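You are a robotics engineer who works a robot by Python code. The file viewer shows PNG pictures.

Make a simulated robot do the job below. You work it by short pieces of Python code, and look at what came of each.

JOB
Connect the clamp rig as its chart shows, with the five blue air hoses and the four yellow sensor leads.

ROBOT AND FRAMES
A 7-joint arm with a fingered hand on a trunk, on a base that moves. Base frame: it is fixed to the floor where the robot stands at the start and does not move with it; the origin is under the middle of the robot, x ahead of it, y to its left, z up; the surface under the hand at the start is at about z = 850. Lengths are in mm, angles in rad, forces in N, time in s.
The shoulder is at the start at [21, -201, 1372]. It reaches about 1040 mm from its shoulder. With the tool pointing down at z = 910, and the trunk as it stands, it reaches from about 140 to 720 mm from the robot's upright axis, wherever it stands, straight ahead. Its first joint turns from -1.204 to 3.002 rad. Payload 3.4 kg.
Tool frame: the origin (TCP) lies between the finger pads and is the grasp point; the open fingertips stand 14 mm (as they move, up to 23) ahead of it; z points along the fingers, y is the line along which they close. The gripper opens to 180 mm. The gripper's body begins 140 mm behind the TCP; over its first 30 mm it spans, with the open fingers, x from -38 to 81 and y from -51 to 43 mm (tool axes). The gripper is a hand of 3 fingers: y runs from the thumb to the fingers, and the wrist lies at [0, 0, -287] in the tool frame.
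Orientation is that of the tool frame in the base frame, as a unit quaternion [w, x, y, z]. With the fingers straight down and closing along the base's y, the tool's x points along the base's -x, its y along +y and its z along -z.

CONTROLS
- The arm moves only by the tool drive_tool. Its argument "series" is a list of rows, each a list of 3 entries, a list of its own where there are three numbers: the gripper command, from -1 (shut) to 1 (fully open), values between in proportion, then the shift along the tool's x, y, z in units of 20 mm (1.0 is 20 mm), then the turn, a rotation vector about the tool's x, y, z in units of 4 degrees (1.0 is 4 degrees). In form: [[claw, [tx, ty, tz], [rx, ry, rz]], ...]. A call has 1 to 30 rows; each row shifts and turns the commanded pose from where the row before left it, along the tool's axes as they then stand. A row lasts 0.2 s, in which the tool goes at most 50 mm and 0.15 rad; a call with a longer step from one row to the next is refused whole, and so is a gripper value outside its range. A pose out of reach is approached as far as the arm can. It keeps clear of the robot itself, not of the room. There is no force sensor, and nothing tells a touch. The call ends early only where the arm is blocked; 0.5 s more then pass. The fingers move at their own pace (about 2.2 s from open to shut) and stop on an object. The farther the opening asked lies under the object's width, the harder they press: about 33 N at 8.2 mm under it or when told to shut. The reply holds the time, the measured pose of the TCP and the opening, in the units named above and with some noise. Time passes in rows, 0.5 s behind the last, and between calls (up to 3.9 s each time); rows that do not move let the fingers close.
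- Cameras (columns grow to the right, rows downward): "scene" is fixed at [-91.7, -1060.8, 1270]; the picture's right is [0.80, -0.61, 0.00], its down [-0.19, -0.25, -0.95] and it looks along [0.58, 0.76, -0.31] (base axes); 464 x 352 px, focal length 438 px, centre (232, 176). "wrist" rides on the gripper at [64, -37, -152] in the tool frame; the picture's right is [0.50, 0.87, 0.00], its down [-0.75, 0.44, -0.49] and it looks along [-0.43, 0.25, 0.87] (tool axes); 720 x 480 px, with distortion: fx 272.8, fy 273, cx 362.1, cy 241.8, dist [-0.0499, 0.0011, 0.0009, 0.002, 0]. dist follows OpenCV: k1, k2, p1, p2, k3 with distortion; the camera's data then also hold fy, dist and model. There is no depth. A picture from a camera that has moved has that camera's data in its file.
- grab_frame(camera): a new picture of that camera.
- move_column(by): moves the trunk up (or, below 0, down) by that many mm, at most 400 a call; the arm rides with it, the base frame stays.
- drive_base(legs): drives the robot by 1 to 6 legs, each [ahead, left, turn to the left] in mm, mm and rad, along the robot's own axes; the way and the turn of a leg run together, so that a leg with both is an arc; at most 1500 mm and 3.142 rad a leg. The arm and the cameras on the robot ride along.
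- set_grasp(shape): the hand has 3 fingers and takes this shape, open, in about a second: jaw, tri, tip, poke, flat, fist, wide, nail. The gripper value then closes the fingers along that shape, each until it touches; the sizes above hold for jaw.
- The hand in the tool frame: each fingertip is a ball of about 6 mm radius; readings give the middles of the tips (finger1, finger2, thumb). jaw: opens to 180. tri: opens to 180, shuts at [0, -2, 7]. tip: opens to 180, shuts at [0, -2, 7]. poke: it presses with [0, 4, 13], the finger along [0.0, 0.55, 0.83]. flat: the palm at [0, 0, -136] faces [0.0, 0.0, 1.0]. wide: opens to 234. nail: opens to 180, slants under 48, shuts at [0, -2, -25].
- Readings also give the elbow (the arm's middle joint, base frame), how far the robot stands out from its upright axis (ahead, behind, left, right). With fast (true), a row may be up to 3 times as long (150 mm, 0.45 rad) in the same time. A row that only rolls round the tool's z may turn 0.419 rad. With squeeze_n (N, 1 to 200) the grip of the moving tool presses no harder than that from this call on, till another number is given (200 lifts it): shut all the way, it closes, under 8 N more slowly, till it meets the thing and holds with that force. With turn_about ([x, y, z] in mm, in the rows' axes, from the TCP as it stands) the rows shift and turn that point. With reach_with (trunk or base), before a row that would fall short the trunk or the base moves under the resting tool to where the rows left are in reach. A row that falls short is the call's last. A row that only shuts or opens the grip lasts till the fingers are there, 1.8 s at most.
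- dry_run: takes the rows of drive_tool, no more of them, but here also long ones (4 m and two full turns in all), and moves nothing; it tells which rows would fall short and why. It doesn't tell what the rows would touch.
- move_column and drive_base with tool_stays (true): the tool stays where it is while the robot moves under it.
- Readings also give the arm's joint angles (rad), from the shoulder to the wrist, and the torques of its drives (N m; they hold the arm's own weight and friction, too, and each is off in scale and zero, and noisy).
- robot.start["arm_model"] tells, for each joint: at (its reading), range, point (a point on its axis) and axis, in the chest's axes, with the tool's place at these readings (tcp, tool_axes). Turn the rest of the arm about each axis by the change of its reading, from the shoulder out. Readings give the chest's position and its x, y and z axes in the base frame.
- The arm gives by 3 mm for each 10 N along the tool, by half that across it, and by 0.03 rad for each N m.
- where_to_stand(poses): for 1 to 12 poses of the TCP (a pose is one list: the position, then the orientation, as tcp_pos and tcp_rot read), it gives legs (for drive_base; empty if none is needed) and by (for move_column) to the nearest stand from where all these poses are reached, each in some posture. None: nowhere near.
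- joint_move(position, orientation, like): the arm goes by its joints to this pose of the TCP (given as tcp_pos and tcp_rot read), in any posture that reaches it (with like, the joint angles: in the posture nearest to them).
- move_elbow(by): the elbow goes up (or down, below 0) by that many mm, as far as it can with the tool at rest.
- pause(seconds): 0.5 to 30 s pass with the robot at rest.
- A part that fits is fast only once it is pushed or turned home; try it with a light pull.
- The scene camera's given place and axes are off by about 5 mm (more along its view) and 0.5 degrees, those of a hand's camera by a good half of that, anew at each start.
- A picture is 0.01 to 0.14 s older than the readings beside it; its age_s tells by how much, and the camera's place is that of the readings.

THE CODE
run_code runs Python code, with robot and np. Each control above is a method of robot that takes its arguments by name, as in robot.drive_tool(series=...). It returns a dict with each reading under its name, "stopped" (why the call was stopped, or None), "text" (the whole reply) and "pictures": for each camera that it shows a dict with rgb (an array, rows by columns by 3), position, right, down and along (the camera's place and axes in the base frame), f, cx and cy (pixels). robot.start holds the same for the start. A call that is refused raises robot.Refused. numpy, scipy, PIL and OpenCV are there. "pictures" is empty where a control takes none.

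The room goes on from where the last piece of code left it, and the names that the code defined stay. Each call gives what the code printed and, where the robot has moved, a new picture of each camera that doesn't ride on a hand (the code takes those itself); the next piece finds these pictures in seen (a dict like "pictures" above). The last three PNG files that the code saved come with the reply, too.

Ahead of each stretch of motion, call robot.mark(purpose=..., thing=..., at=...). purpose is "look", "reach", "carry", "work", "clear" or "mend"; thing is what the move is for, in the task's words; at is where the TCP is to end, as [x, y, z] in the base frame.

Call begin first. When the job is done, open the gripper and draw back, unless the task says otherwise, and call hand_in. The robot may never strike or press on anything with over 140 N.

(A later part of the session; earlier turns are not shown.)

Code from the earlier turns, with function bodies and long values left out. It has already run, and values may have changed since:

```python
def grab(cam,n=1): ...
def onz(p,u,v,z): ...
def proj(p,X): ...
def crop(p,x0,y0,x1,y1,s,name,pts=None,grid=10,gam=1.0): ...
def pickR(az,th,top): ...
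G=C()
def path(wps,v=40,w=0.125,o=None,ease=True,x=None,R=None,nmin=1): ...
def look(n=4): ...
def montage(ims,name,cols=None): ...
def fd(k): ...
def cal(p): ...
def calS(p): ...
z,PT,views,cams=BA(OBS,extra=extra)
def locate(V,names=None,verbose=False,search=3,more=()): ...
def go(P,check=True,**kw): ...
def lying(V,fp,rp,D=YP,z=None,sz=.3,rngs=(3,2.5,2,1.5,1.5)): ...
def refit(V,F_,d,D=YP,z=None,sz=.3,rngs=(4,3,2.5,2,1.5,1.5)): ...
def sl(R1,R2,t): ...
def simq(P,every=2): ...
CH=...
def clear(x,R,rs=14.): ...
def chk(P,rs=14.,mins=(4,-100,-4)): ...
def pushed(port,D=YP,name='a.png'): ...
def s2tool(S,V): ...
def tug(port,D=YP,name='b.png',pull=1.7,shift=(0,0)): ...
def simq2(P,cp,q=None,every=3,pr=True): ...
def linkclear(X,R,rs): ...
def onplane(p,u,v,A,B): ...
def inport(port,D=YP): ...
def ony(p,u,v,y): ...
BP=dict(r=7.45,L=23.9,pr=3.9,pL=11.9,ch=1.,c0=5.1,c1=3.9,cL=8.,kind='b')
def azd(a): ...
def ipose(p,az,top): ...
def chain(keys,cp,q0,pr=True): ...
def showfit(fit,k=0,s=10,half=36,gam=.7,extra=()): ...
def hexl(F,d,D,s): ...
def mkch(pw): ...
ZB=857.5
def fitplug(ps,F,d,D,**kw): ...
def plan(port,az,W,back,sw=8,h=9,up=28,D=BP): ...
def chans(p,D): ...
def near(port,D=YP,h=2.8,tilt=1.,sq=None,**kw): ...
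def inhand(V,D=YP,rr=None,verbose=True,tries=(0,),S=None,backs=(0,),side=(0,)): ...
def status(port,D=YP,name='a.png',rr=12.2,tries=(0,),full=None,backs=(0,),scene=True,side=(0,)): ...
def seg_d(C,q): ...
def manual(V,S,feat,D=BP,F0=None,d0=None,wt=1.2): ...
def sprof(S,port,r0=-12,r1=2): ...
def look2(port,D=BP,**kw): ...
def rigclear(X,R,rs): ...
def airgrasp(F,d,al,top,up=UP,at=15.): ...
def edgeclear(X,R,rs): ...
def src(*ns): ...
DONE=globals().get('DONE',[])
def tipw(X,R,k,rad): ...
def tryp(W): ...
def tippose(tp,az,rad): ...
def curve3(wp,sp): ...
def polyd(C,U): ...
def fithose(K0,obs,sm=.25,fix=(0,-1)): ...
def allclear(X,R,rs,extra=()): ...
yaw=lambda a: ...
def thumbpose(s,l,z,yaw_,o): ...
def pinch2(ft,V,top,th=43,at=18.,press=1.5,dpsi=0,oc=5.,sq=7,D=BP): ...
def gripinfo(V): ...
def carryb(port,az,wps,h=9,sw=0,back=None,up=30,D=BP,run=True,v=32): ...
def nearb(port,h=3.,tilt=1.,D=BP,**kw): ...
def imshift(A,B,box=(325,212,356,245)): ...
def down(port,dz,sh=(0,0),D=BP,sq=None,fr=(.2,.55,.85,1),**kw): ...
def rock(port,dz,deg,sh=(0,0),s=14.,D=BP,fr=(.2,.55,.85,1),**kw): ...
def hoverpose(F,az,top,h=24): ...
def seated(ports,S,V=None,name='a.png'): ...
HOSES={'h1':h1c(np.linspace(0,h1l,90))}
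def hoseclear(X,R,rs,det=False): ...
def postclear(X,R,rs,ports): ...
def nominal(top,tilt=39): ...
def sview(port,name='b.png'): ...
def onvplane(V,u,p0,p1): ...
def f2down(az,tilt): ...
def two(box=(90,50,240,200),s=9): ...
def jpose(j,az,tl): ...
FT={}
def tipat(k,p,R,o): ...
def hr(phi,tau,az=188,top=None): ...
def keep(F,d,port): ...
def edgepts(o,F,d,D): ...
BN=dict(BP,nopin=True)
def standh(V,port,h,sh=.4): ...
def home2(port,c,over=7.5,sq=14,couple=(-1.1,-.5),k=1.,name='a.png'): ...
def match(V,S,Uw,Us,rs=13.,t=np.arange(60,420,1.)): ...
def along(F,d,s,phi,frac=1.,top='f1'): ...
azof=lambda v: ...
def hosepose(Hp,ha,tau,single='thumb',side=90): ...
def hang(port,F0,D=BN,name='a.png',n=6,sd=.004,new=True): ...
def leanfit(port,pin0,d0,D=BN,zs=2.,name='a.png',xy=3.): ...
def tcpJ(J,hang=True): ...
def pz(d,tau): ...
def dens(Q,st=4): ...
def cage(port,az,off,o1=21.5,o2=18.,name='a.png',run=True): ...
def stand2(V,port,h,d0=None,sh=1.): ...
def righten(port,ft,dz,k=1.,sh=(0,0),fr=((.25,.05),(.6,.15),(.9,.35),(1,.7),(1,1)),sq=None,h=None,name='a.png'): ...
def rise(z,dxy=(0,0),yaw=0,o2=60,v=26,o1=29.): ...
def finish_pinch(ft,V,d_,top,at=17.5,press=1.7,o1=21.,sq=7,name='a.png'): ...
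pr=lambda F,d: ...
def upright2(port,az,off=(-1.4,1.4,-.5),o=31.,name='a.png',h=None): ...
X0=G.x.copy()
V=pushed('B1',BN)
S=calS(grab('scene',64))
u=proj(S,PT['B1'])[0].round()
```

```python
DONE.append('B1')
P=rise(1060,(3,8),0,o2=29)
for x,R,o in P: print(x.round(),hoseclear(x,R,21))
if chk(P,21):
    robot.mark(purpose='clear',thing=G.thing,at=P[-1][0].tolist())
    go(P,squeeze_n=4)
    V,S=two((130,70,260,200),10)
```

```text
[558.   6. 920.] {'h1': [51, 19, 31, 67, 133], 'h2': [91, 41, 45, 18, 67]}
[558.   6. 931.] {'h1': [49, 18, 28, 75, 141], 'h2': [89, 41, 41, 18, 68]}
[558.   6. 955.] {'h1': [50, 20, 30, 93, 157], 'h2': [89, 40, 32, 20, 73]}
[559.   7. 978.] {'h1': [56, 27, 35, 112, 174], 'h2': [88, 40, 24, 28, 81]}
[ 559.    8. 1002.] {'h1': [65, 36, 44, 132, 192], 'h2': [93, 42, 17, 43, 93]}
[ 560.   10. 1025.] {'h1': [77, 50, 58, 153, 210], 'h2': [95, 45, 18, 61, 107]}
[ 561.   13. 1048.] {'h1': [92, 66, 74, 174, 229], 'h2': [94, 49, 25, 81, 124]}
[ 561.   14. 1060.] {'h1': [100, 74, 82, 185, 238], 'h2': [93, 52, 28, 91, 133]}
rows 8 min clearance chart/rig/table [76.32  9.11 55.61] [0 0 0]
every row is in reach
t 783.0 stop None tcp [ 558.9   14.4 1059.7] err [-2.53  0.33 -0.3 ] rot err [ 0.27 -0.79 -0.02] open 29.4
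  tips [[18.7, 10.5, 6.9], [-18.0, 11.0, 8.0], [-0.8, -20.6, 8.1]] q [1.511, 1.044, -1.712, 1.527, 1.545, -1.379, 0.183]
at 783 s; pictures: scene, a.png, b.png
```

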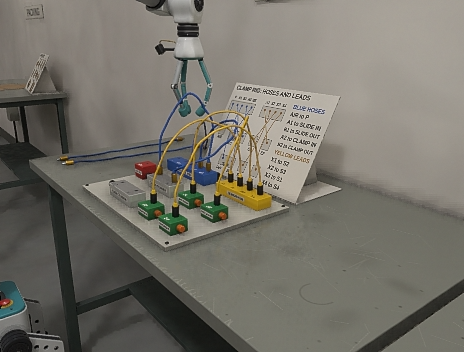

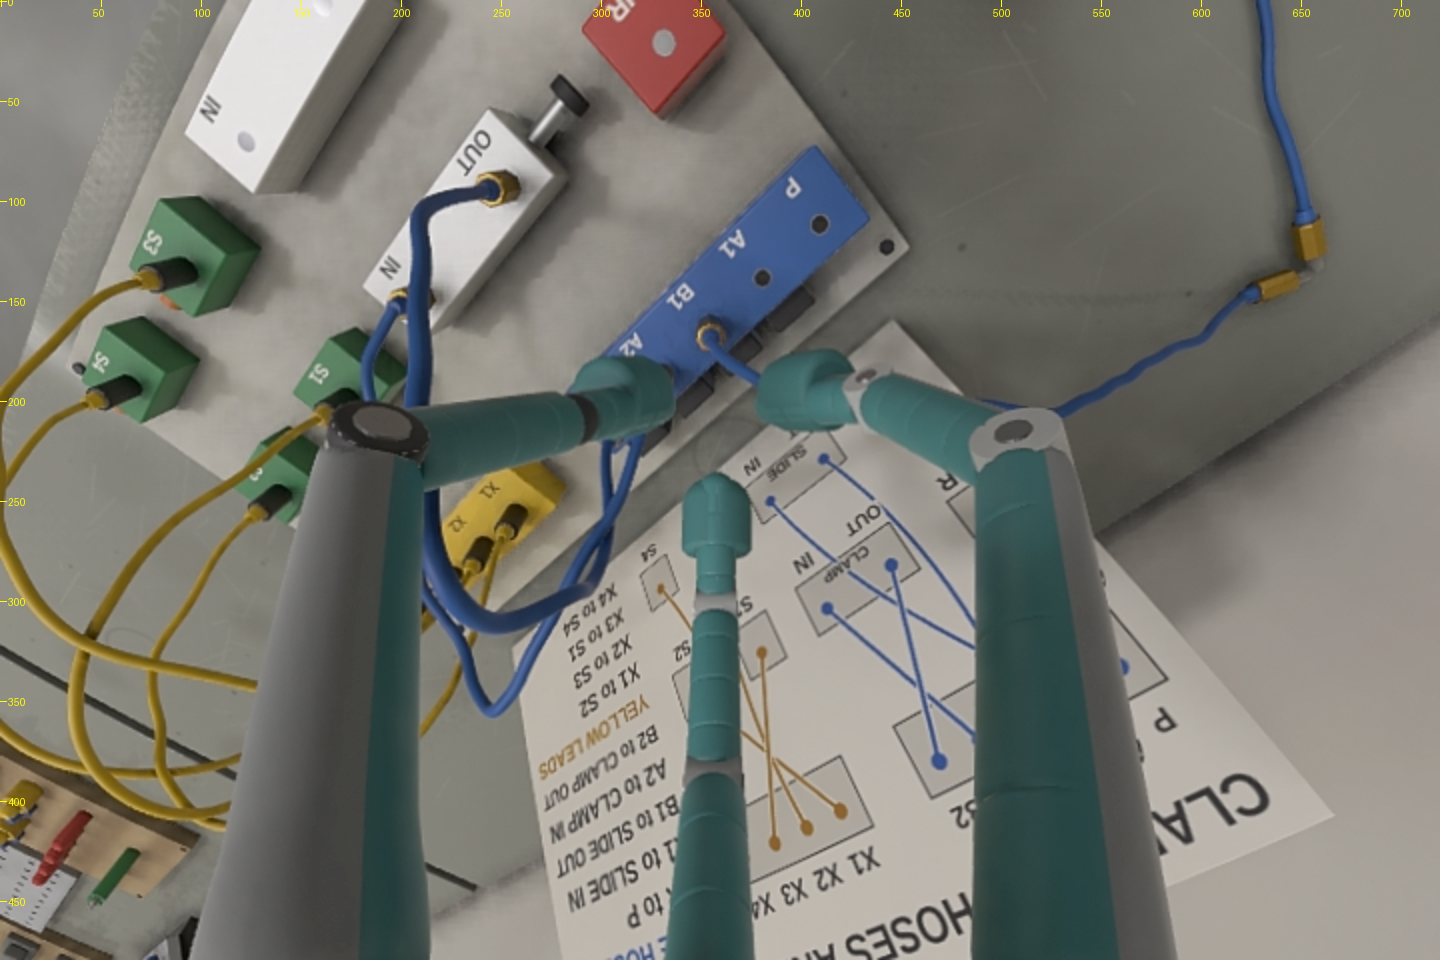

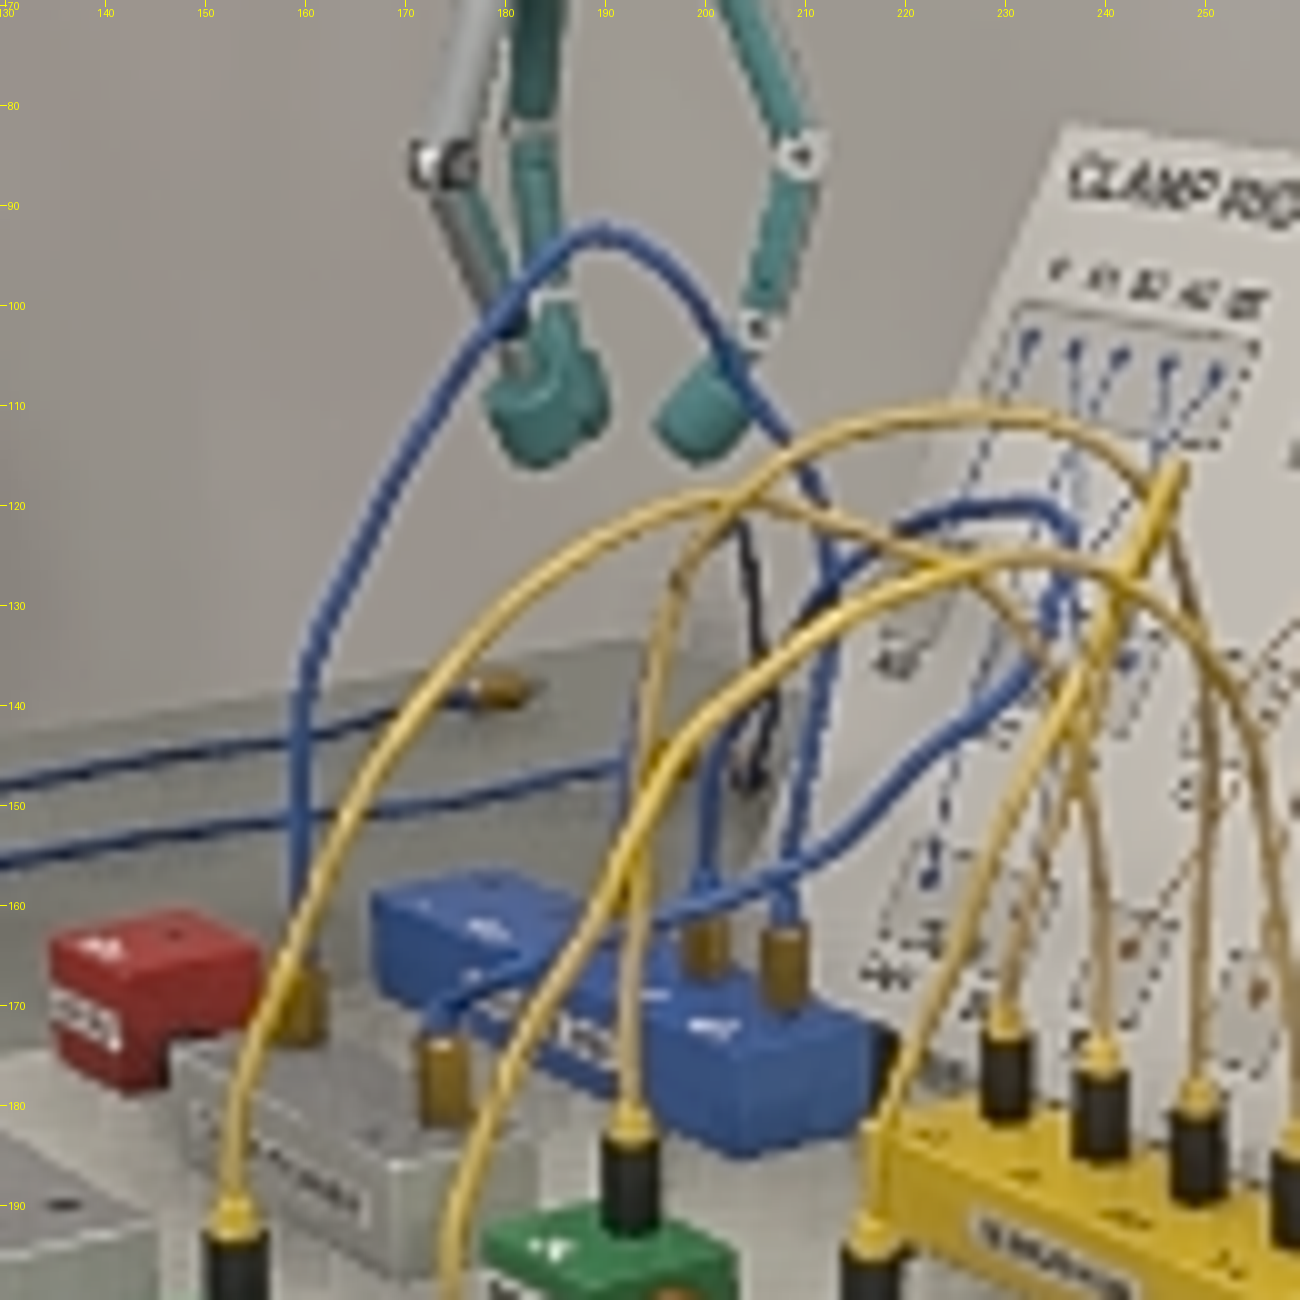

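```python
V=locate(cal(look(10)));G.V=V
f3=lying(V,(648,139),(627,146.5),BP,ZB);f4=lying(V,(655.5,129),(653,110),BP,ZB)
montage([showfit(f3,s=10,half=36),showfit(f4,s=10,half=36)],'a.png')
sp=[(191.8,155),(192,143),(193.5,135),(196,128),(200,123),(203.5,121.5),(205,130),(206.5,138),(206,143),(204.3,147.5)]
match(V,S,[(365,182),(378,190),(492,201),(530,207),(548,198),(568,187),(585,174),(600,169),(612,155),(620,149)],sp,21.)
print(CH)
```

```text
locate ['SI', 'A1', 'P'] rms px 0.04 tool-cmd [-3.9   1.35  1.88] [ 0.34 -0.84 -0.2 ]
F [790.75 308.7  857.48] az 70.6 dz 0.03 sd [0.31 0.32 0.3  0.01 0.01] rms 0.23 [83]
F [782.81 325.76 857.5 ] az -5.6 dz 0.00 sd [0.31 0.25 0.3  0.02 0.01] rms 0.12 [84]
(365, 182) [([565.0, 17.0, 967.0], 80.4)]
(378, 190) [([575.0, 24.0, 983.0], 64.8)]
(492, 201) [([641.0, 92.0, 998.0], 103.2), ([663.0, 97.0, 964.0], 139.9)]
(530, 207) [([670.0, 115.0, 996.0], 134.7)]
(548, 198) [([677.0, 132.0, 991.0], 150.5), ([682.0, 135.0, 984.0], 159.0)]
(568, 187) [([684.0, 153.0, 985.0], 168.3), ([703.0, 162.0, 960.0], 200.0)]
(585, 174) [([689.0, 173.0, 976.0], 187.5), ([733.0, 199.0, 920.0], 260.9)]
(600, 169) [([698.0, 188.0, 971.0], 204.3), ([748.0, 220.0, 909.0], 287.5)]
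(612, 155) [([702.0, 208.0, 959.0], 225.4)]
(620, 149) [([707.0, 220.0, 953.0], 238.8)]
{'br': array([ 650.5, -331. ,  858.7]), 'tr': array([ 802., -323., 1116.]), 'foot': array([ 837.81, -327.71,  856.16]), 'bl': array([638. ,  92. , 858.5])}
at 783 s; pictures: a.png
```

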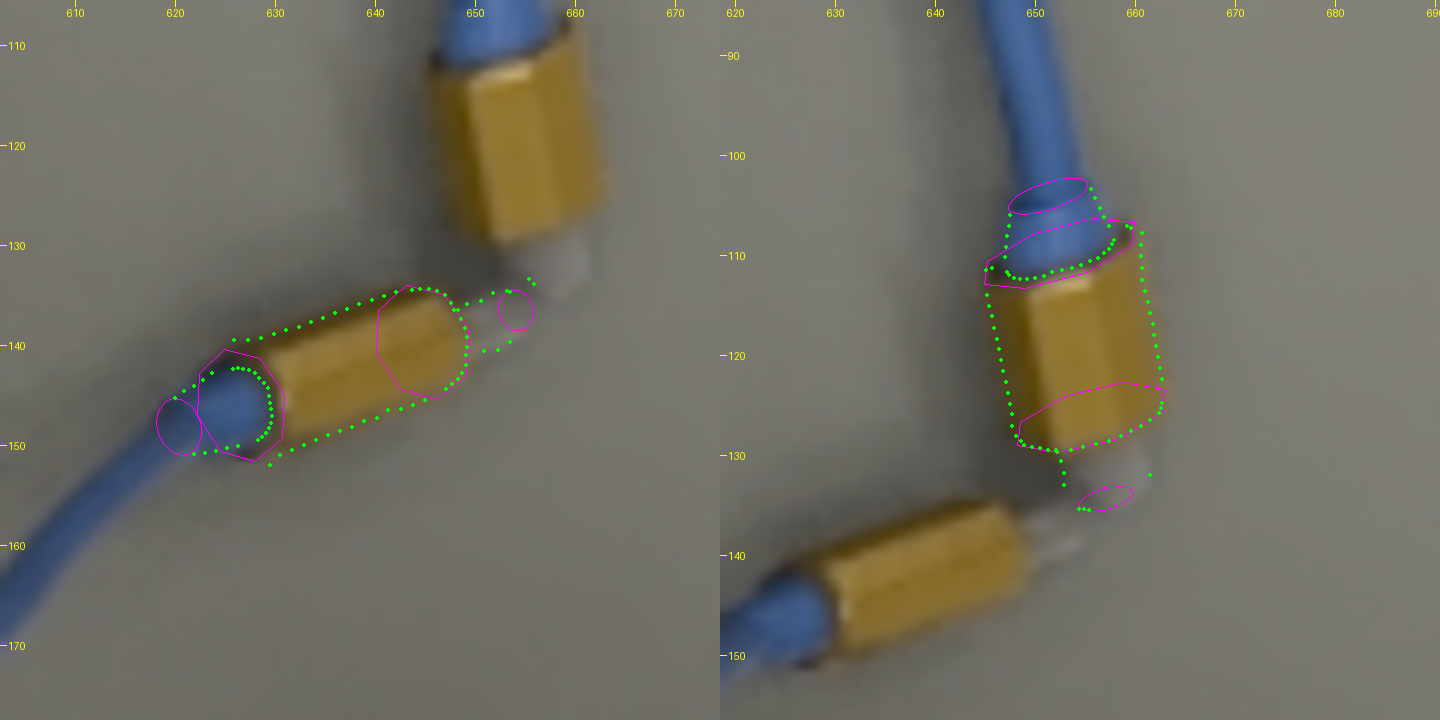

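```python
FT['h3f']=f3;FT['h4f']=f4
HOSES['h3']=dens([(558,9,929),(565,17,967),(575,24,983),(608,56,1003),(645,94,997),(680,134,984),(703,162,960),(733,199,922),(752,228,898),(780,279,858)])
Rp=pickR(6,43,'f1');tt=lambda r:Rp@(fd('thumb')*r+[0,0,7])
Xp=np.array([728,303,876.])-tt(30.)
print(Xp,[(Xp+Rp@(fd(k)*30+[0,0,7])).round() for k in('f1','f2','thumb')])
P=path([((575,75,1075),sl(G.R,Rp,.2)),((610,200,1030),sl(G.R,Rp,.65)),((680,275,925),Rp),(Xp,Rp)],v=36,w=.135,o=[32,42,50,50])
for x,R,o in P: print(x.round(),hoseclear(x,R,o/2+5)['h3'],hoseclear(x,R,o/2+5)['h2'][1],round(clear(x,R,o/2+5)[0]))
ok=chk(P,28);simq(P,3)
```

```text
[735.8  277.7  891.74] [array([761., 280., 909.]), array([733., 251., 876.]), array([728., 303., 876.])]
[ 564.   28. 1065.] [56, 58, 68, 192, 224] 64 147
[ 571.   56. 1073.] [65, 58, 70, 199, 233] 84 147
[ 577.   83. 1075.] [75, 59, 75, 199, 239] 99 142
[ 583.  110. 1071.] [83, 61, 82, 196, 242] 111 135
[ 589.  137. 1062.] [89, 64, 92, 190, 244] 125 128
[ 596.  163. 1051.] [94, 67, 102, 182, 245] 142 124
[ 604.  186. 1038.] [97, 70, 109, 174, 245] 160 122
[ 614.  208. 1024.] [99, 71, 115, 167, 243] 179 122
[ 628.  232. 1000.] [99, 72, 119, 158, 236] 204 121
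[645. 254. 971.] [95, 76, 120, 151, 227] 232 121
[665. 270. 942.] [85, 73, 111, 145, 216] 258 124
[688. 276. 919.] [65, 59, 92, 133, 201] 278 123
[718. 277. 900.] [42, 35, 65, 109, 180] 288 115
[736. 278. 892.] [32, 21, 50, 97, 169] 294 112
rows 14 min clearance chart/rig/table [113.31 121.21  19.83] [13 11 13]
every row is in reach
0 [ 1.51  1.04 -1.7   1.52  1.56 -1.36  0.23] 0.0 0.0 [ 206.  -56. 1419.] [ 559.   22. 1353.]
3 [ 1.45  1.1  -1.65  1.76  1.45 -1.13  0.75] 0.0 0.0 [ 184.  -70. 1411.] [ 518.   70. 1348.]
6 [ 1.26  1.09 -1.63  1.91  1.02 -0.88  1.41] 0.0 0.0 [ 180.  -67. 1372.] [ 476.  135. 1290.]
9 [ 0.92  0.89 -1.5   1.77  0.4  -0.8   2.07] 0.0 0.0 [ 197.  -20. 1279.] [ 461.  216. 1188.]
12 [ 0.78  0.61 -1.37  1.34  0.14 -0.66  2.29] 0.0 0.0 [ 221.   64. 1205.] [ 510.  256. 1096.]
13 [ 0.79  0.56 -1.37  1.24  0.16 -0.62  2.26] 0.0 0.0 [ 230.   80. 1202.] [ 527.  256. 1088.]
at 783 s; pictures: scene
```

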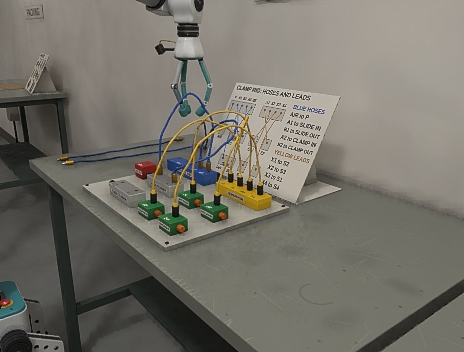

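```python
robot.mark(purpose='reach',thing='third blue air hose, far plug',at=[793,287,866])
G.top='f1'
go(P);V,S=two((150,100,240,170),14);V=locate(V);G.V=V
f3=refit(V,f3['F'],f3['d'],BP,ZB);f4=refit(V,f4['F'],f4['d'],BP,ZB)
```

```text
t 787.3 stop None tcp [733.4 280.1 894.2] err [-2.4   2.4   2.46] rot err [ 0.19 -0.33 -0.21] open 49.9
  tips [[26.7, 16.1, 7.8], [-26.6, 16.9, 7.3], [-0.5, -31.4, 7.1]] q [0.848, 0.586, -1.478, 1.269, 0.134, -0.62, 2.37]
locate [] rms px 0.00 tool-cmd [-3.07  2.58  3.03] [ 0.25 -0.3  -0.06]
F [790.18 308.87 857.03] az 69.4 dz 0.04 sd [3.23 3.04 3.77 0.18 0.16] rms 0.63 [35]
F [775.6  322.76 861.98] az -5.1 dz -0.05 sd [0.78 0.09 0.86 0.01 0.01] rms 0.66 [88]
at 787 s; pictures: scene, a.png, b.png
```

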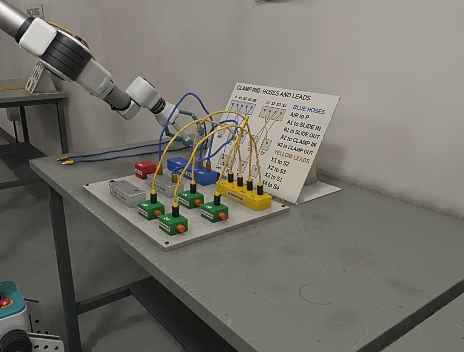

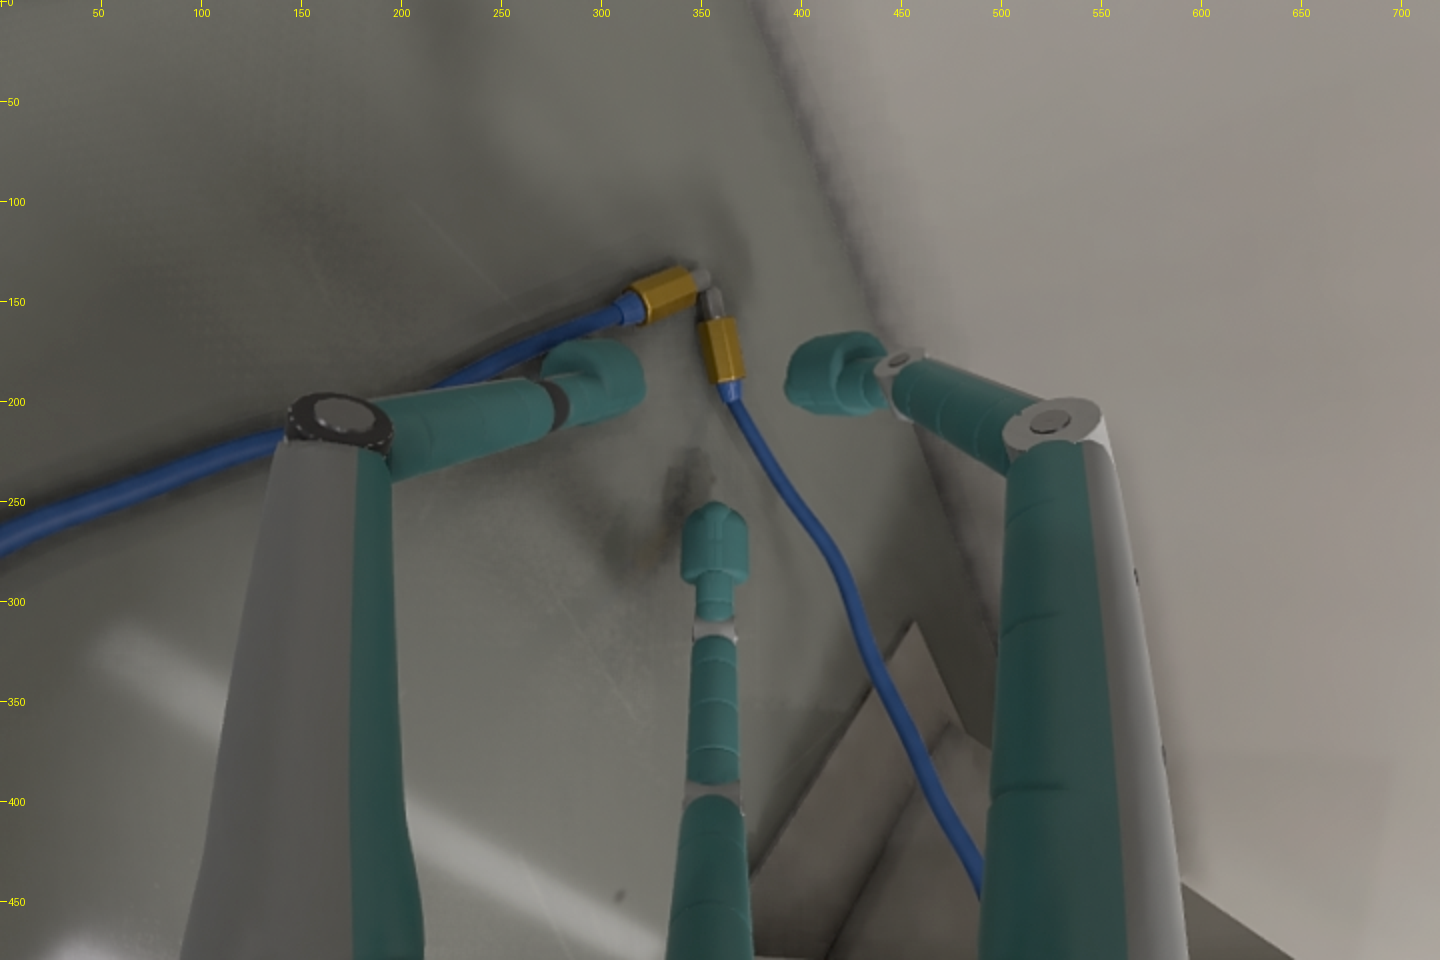

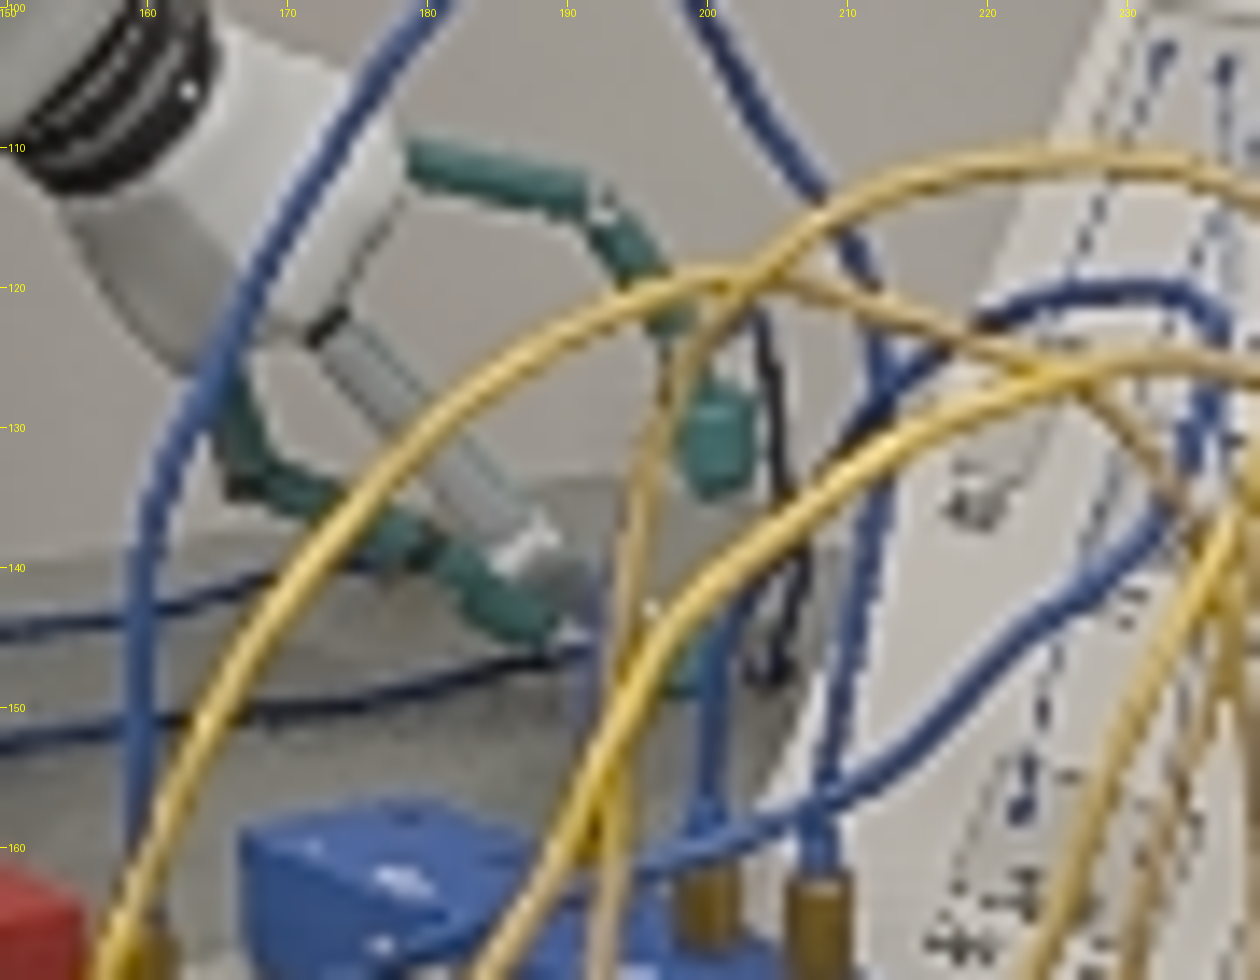

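```python
f3=lying(V,(358,160.5),(364,188),BP,ZB);f4=lying(V,(344,140),(319,152),BP,ZB)
f3z=refit(V,f3['F'],f3['d'],BP,ZB,sz=5,rngs=(2,1.5,1.5));f4z=refit(V,f4['F'],f4['d'],BP,ZB,sz=5,rngs=(2,1.5,1.5))
montage([showfit(f3,s=10,half=36),showfit(f4,s=10,half=36)],'a.png')
sp=[(203.5,121.5),(204.7,127),(205.3,133),(206.7,137),(206.3,142),(204.7,147.5)]
match(V,S,[(370,207),(385,232),(400,255),(416,278),(428,308),(440,340),(455,375),(470,410),(490,440)],sp,30.,t=np.arange(100,330,1.))
print([onz(V,*u,850.5).round() for u in((385,20),(410,90),(432,150))])
```

```text
F [786.71 305.46 857.67] az 71.7 dz 0.01 sd [0.32 0.11 0.35 0.02 0.01] rms 0.19 [78]
F [777.17 322.59 860.25] az -5.1 dz -0.03 sd [0.8  0.09 0.88 0.01 0.01] rms 0.44 [90]
F [784.81 305.74 859.88] az 71.7 dz 0.01 sd [0.84 0.16 0.96 0.02 0.01] rms 0.16 [78]
F [775.85 322.69 861.72] az -5.1 dz -0.05 sd [0.77 0.09 0.85 0.01 0.01] rms 0.25 [88]
(370, 207) [([773.0, 270.0, 863.0], 38.8)]
(385, 232) [([764.0, 252.0, 877.0], 24.7)]
(400, 255) [([757.0, 237.0, 890.0], 23.9)]
(416, 278) [([749.0, 223.0, 903.0], 32.2)]
(428, 308) [([739.0, 206.0, 913.0], 38.9)]
(440, 340) [([729.0, 190.0, 922.0], 46.6)]
(455, 375) [([717.0, 177.0, 935.0], 54.5)]
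(470, 410) [([706.0, 164.0, 946.0], 61.9)]
(490, 440) [([699.0, 155.0, 959.0], 70.2)]
[array([896., 398., 850.]), array([893., 334., 850.]), array([893., 271., 850.])]
at 787 s; pictures: a.png
```

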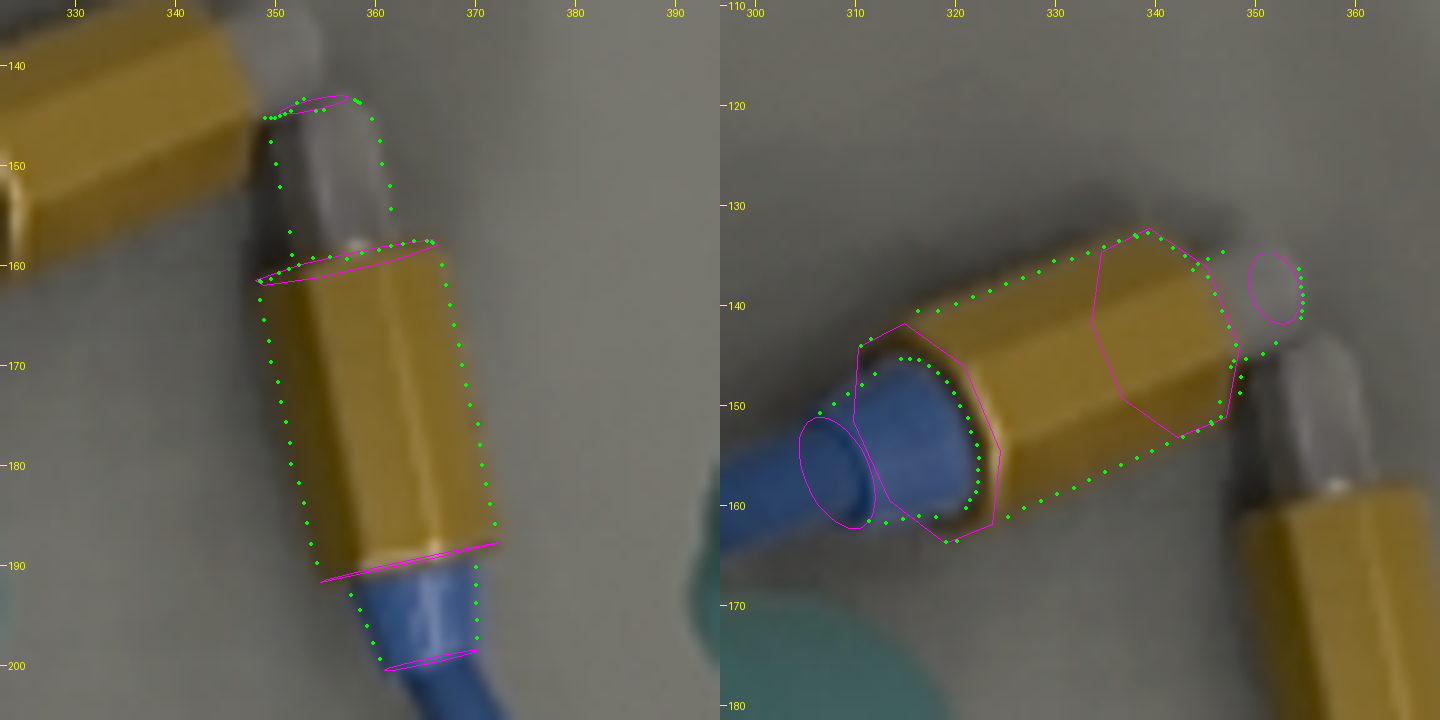

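```python
HOSES['h3']=dens([(558,9,929),(565,17,967),(575,24,983),(608,56,1003),(645,94,997),(680,134,980),(699,155,959),(717,177,935),(739,206,913),(749,223,903),(764,252,877),(775,276,860)])
off=V['tool'][0]-G.x;Ra=V['tool'][1];tv=Ra@V['tips'][2]
W=[(np.array(t)-tv-off,G.R) for t in((752,303,864.),(768,302.5,861.3),(783,301.5,861.3),(792,298,861.3))]
P=path(W[:2],v=14,o=50,ease=False);P+=path(W[2:],v=7,o=50,x=P[-1][0])
for x,R,o in P: print(x.round(),hoseclear(x+off,R,31)['h3'])
if chk(P,31):
    robot.mark(purpose='work',thing='third blue air hose, far plug swung into line for the pinch',at=P[-1][0].tolist())
    go(P);V,S=two((150,100,240,170),14);V=locate(V);G.V=V
```

```text
[746. 276. 885.] [32, 15, 42, 95, 170]
[757. 275. 880.] [29, 8, 32, 86, 162]
[768. 274. 877.] [30, 4, 24, 78, 155]
[780. 274. 875.] [36, 6, 19, 70, 149]
[783. 274. 875.] [38, 7, 18, 68, 148]
[789. 273. 875.] [42, 9, 18, 65, 145]
[795. 273. 875.] [47, 6, 19, 61, 142]
[801. 271. 875.] [51, 3, 19, 57, 139]
[804. 269. 875.] [54, 1, 19, 54, 137]
rows 9 min clearance chart/rig/table [106.04 128.11   1.83] [8 0 3]
every row is in reach
t 789.5 stop None tcp [803.3 270.6 879.2] err [-0.25  1.45  4.36] rot err [ 0.19 -0.33 -0.21] open 49.9
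  tips [[26.7, 16.1, 7.8], [-26.6, 16.9, 7.3], [-0.5, -31.4, 7.1]] q [0.93, 0.403, -1.524, 0.878, 0.305, -0.424, 2.236]
locate [] rms px 0.00 tool-cmd [-1.19  1.72  4.75] [ 0.26 -0.31  0.05]
at 790 s; pictures: scene, a.png, b.png
```

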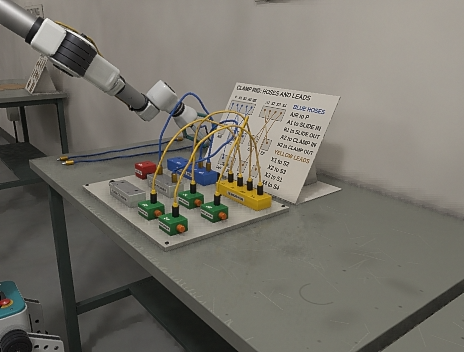

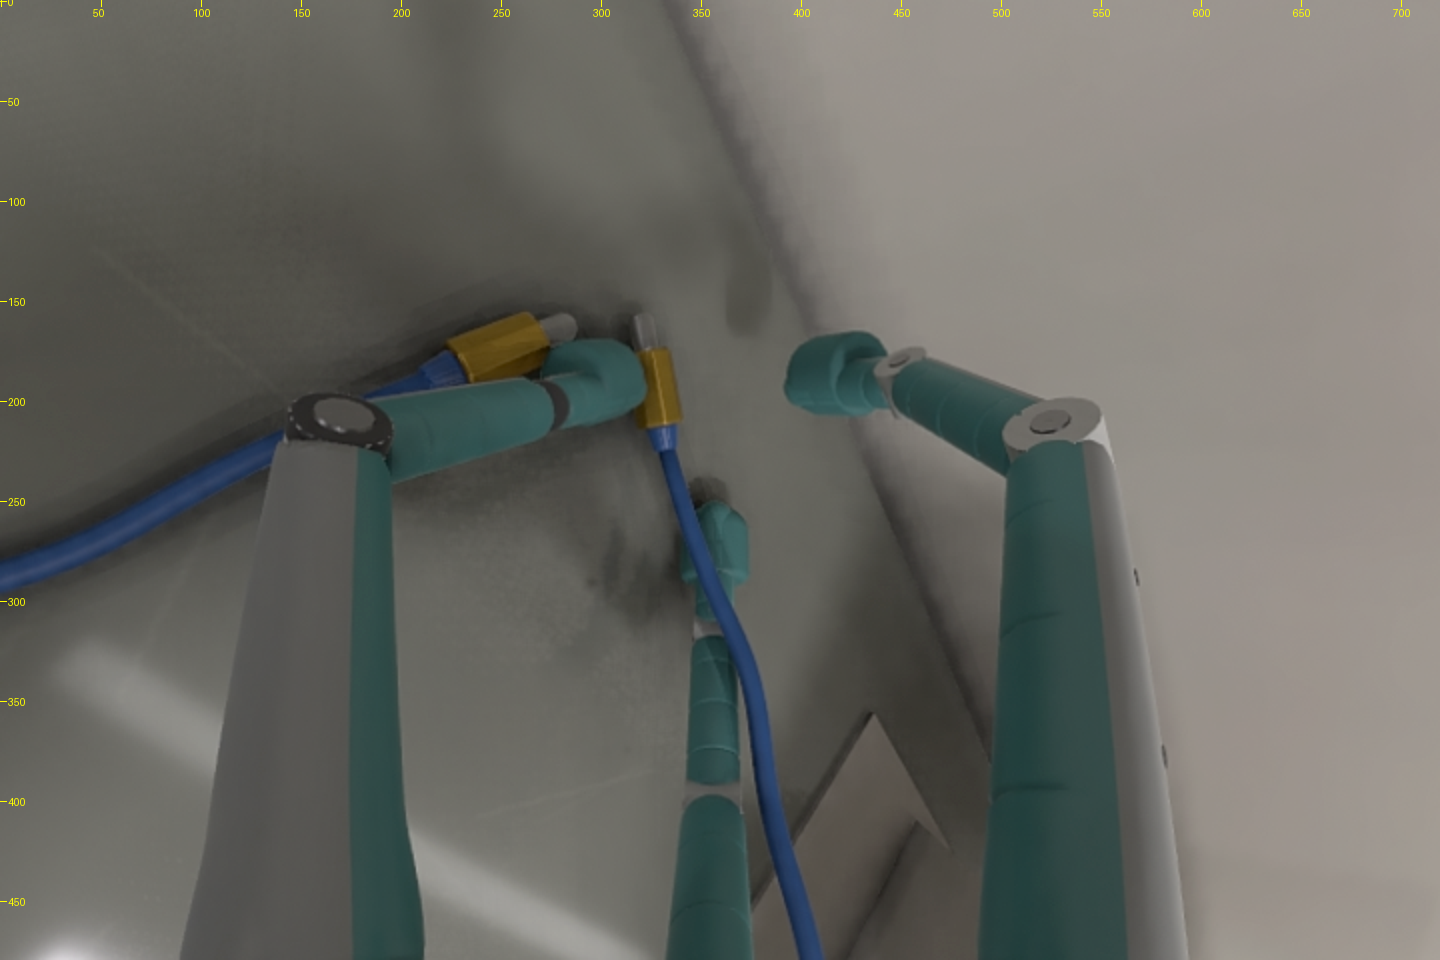

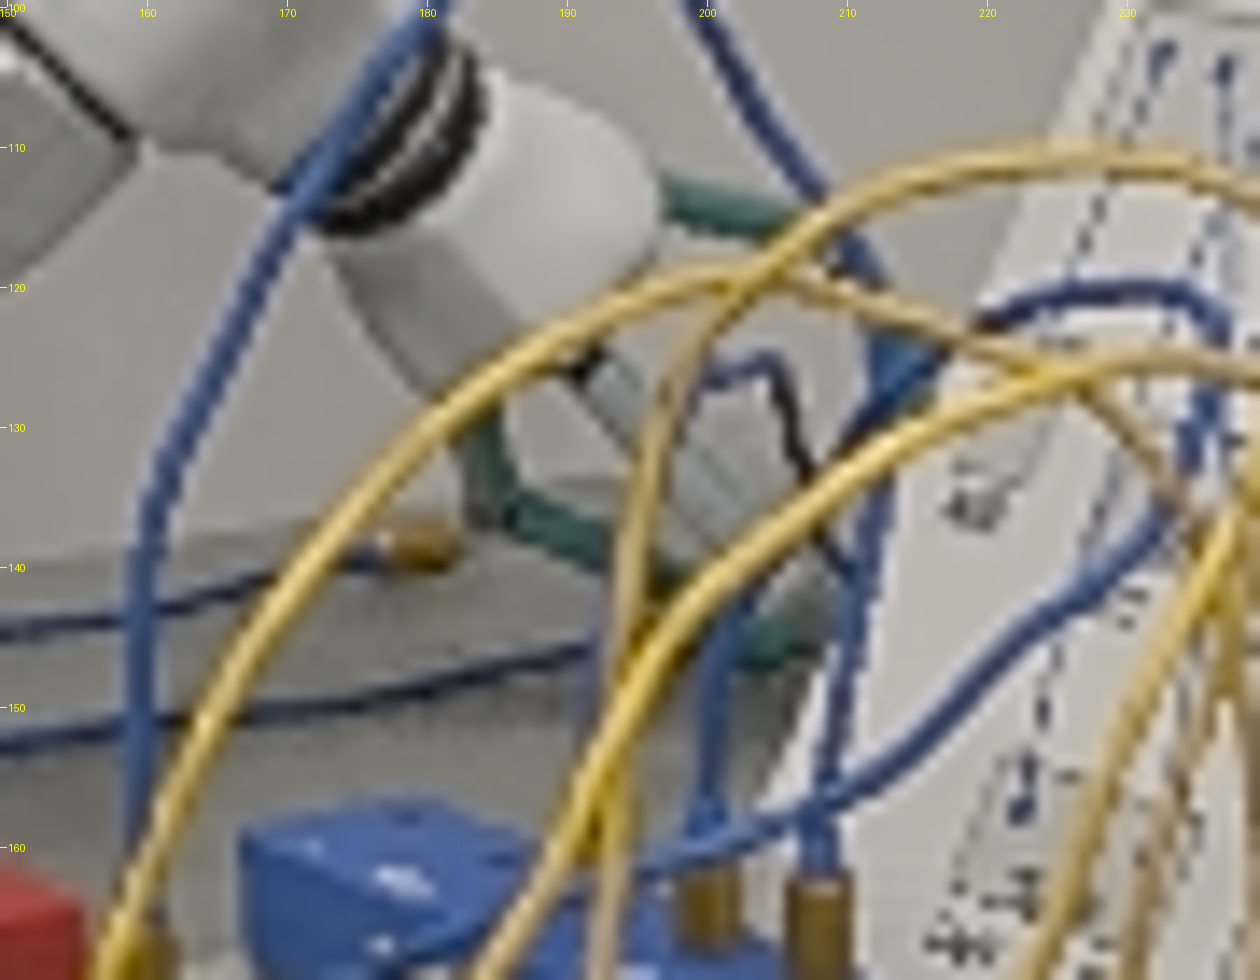

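```python
f3=lying(V,(326,176),(331,210),BP,861.);f4=lying(V,(270,168),(230,181),BP,861.)
f3z=refit(V,f3['F'],f3['d'],BP,861.,sz=5,rngs=(2,1.5,1.5));f4z=refit(V,f4['F'],f4['d'],BP,861.,sz=5,rngs=(2,1.5,1.5))
montage([showfit(f3,s=10,half=36),showfit(f4,s=10,half=36)],'a.png')
x,R=V['tool'];print('tips',[(x+R@t).round(1) for t in V['tips']]);B=f3['F']-f3['d']*31.7;print('boot',B)
for u in((337,238),(342,252),(355,285),(370,325)):
    print(u,[onz(V,*u,z).round() for z in(865,870,875,880,890,900)])
match(V,S,[(355,285),(370,325),(378,370),(388,415),(405,475)],[(204.5,125),(206,130),(207.5,135),(209,139),(211,141.5),(212,146)],30.,t=np.arange(100,330,1.))
```

```text
F [810.44 301.92 858.05] az 69.4 dz 0.00 sd [0.71 0.2  1.01 0.01 0.01] rms 0.56 [44]
F [778.41 321.67 860.88] az -6.2 dz -0.04 sd [0.18 0.06 0.31 0.01 0.01] rms 0.33 [73]
F [810.95 301.82 857.3 ] az 69.3 dz -0.00 sd [0.69 0.2  0.98 0.01 0.01] rms 0.10 [45]
F [779.61 321.68 858.51] az -6.1 dz -0.00 sd [0.37 0.06 0.72 0.01 0.01] rms 0.31 [73]
tips [array([829.1, 273. , 897.2]), array([800.8, 242.7, 863.8]), array([793.8, 297.1, 863. ])]
boot [799.29 272.25 858.03]
(337, 238) [array([793., 265., 865.]), array([790., 267., 870.]), array([787., 269., 875.]), array([785., 271., 880.]), array([779., 275., 890.]), array([773., 279., 900.])]
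(342, 252) [array([791., 255., 865.]), array([788., 258., 870.]), array([786., 260., 875.]), array([783., 262., 880.]), array([777., 267., 890.]), array([772., 272., 900.])]
(355, 285) [array([787., 231., 865.]), array([785., 234., 870.]), array([782., 237., 875.]), array([779., 240., 880.]), array([774., 246., 890.]), array([769., 253., 900.])]
(370, 325) [array([781., 198., 865.]), array([779., 202., 870.]), array([776., 207., 875.]), array([774., 211., 880.]), array([769., 220., 890.]), array([764., 228., 900.])]
(355, 285) [([782.0, 237.0, 875.0], -1.8)]
(370, 325) [([768.0, 221.0, 892.0], 1.4)]
(378, 370) [([755.0, 201.0, 899.0], 3.4)]
(388, 415) [([740.0, 193.0, 914.0], 7.3)]
(405, 475) [([725.0, 176.0, 928.0], 26.1)]
at 790 s; pictures: a.png
```

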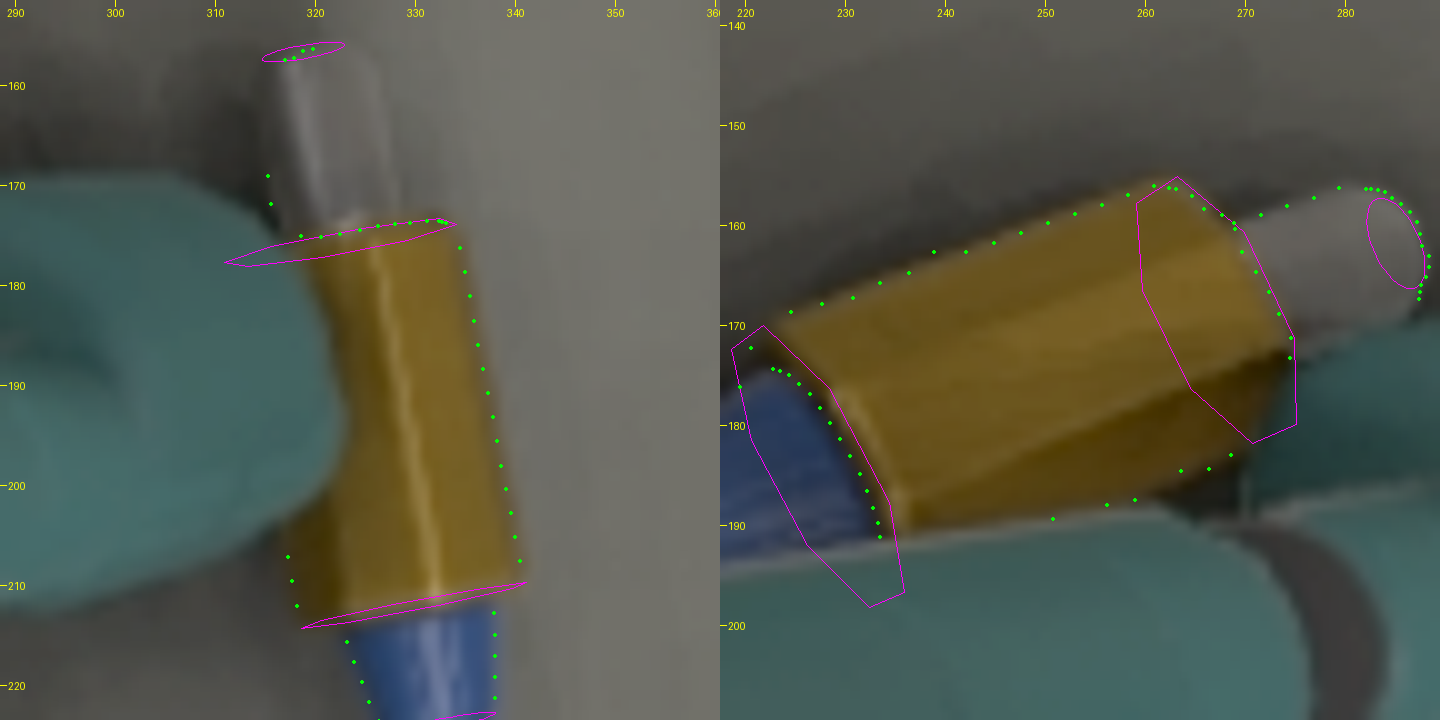

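```python
off=V['tool'][0]-G.x;Ra=V['tool'][1];cv=Ra@[0,0,7];print(V['tool'][0]+cv,off)
Hp=np.array([789.,255.5,867.5])
cc=[((801,268,875.),44.),((794,262,873.),34.),((790,257.5,870.),22.),(Hp,20.),(Hp,0.)]
P=[(np.array(a)-cv-off,G.R,o) for a,o in cc]
robot.mark(purpose='reach',thing='third blue air hose, just behind its far plug',at=P[-1][0].tolist())
go(P,squeeze_n=10);V=cal(look(8));G.V=V
crop(V,220,110,500,390,4,'a.png',grid=20,gam=.7)
```

```text
[807.48 271.43 874.84] [-1.19  1.72  4.75]
t 791.9 stop None tcp [783.6 253.8 871.8] err [-1.47  0.58  4.3 ] rot err [ 0.21 -0.47 -0.17] open 0.0
  tips [[7.4, 5.5, 8.4], [-5.4, 2.0, 8.4], [0.3, -9.0, 8.4]] q [0.897, 0.468, -1.511, 0.953, 0.243, -0.429, 2.283]
at 792 s; pictures: scene, a.png
```

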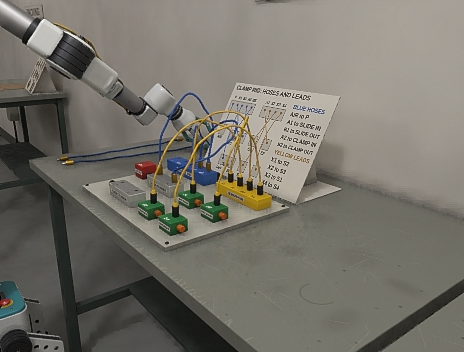

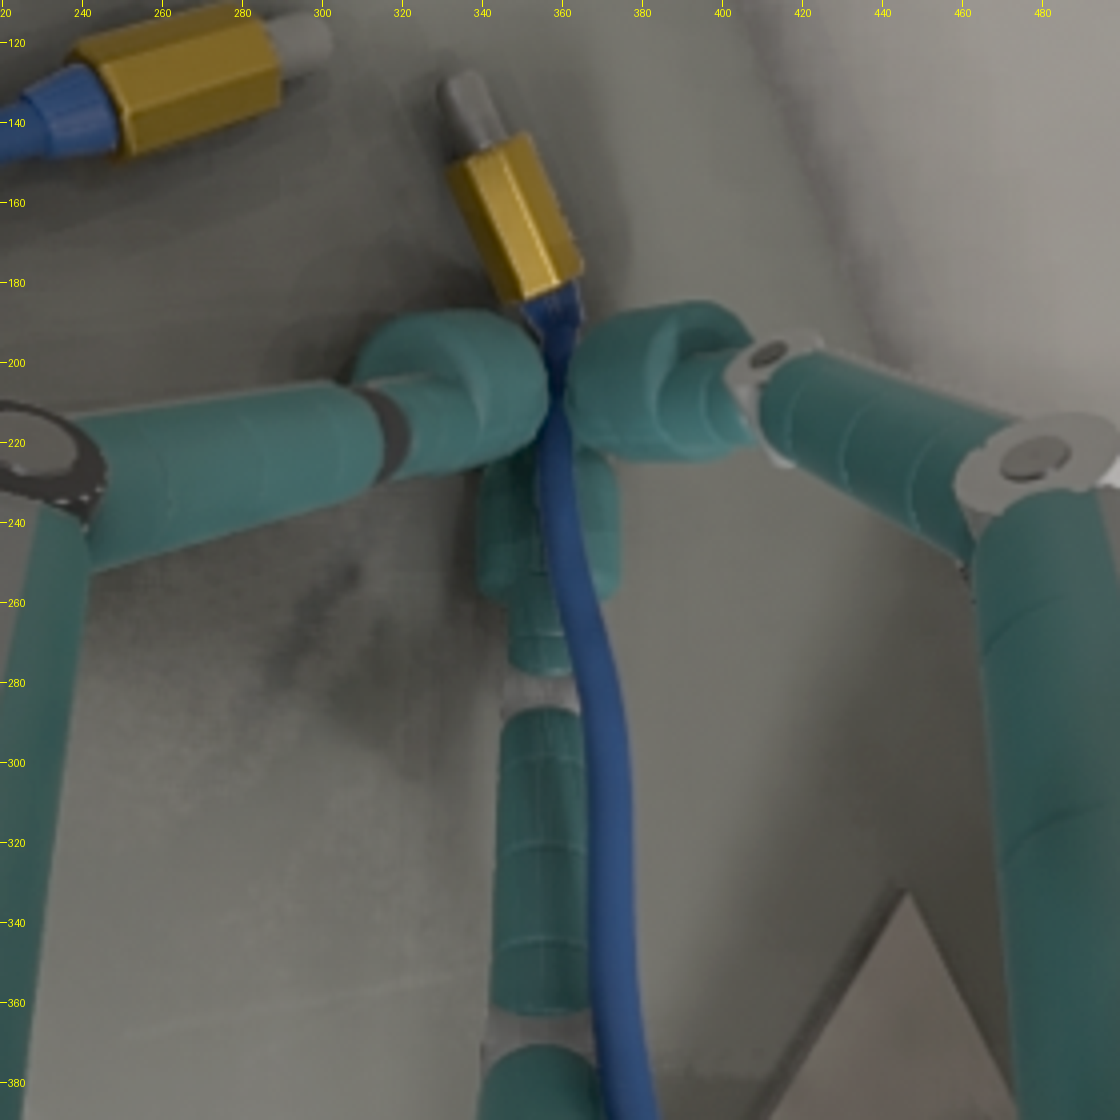

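```python
X1=G.x+np.array([-65,-2,0.5])
robot.mark(purpose='work',thing='third blue air hose, far plug drawn into line for the pinch',at=X1.tolist())
go(path([(X1,G.R)],v=11,o=0.));V=cal(look(8));G.V=V
crop(V,220,110,500,390,4,'a.png',grid=20,gam=.7)
```

```text
t 794.2 stop None tcp [719.6 252.7 871.7] err [-0.47  1.48  3.7 ] rot err [ 0.19 -0.33 -0.21] open 0.0
  tips [[6.7, 6.1, 8.0], [-5.9, 3.0, 7.4], [-0.2, -7.1, 8.0]] q [0.789, 0.621, -1.445, 1.255, 0.082, -0.565, 2.384]
at 794 s; pictures: scene, a.png
```

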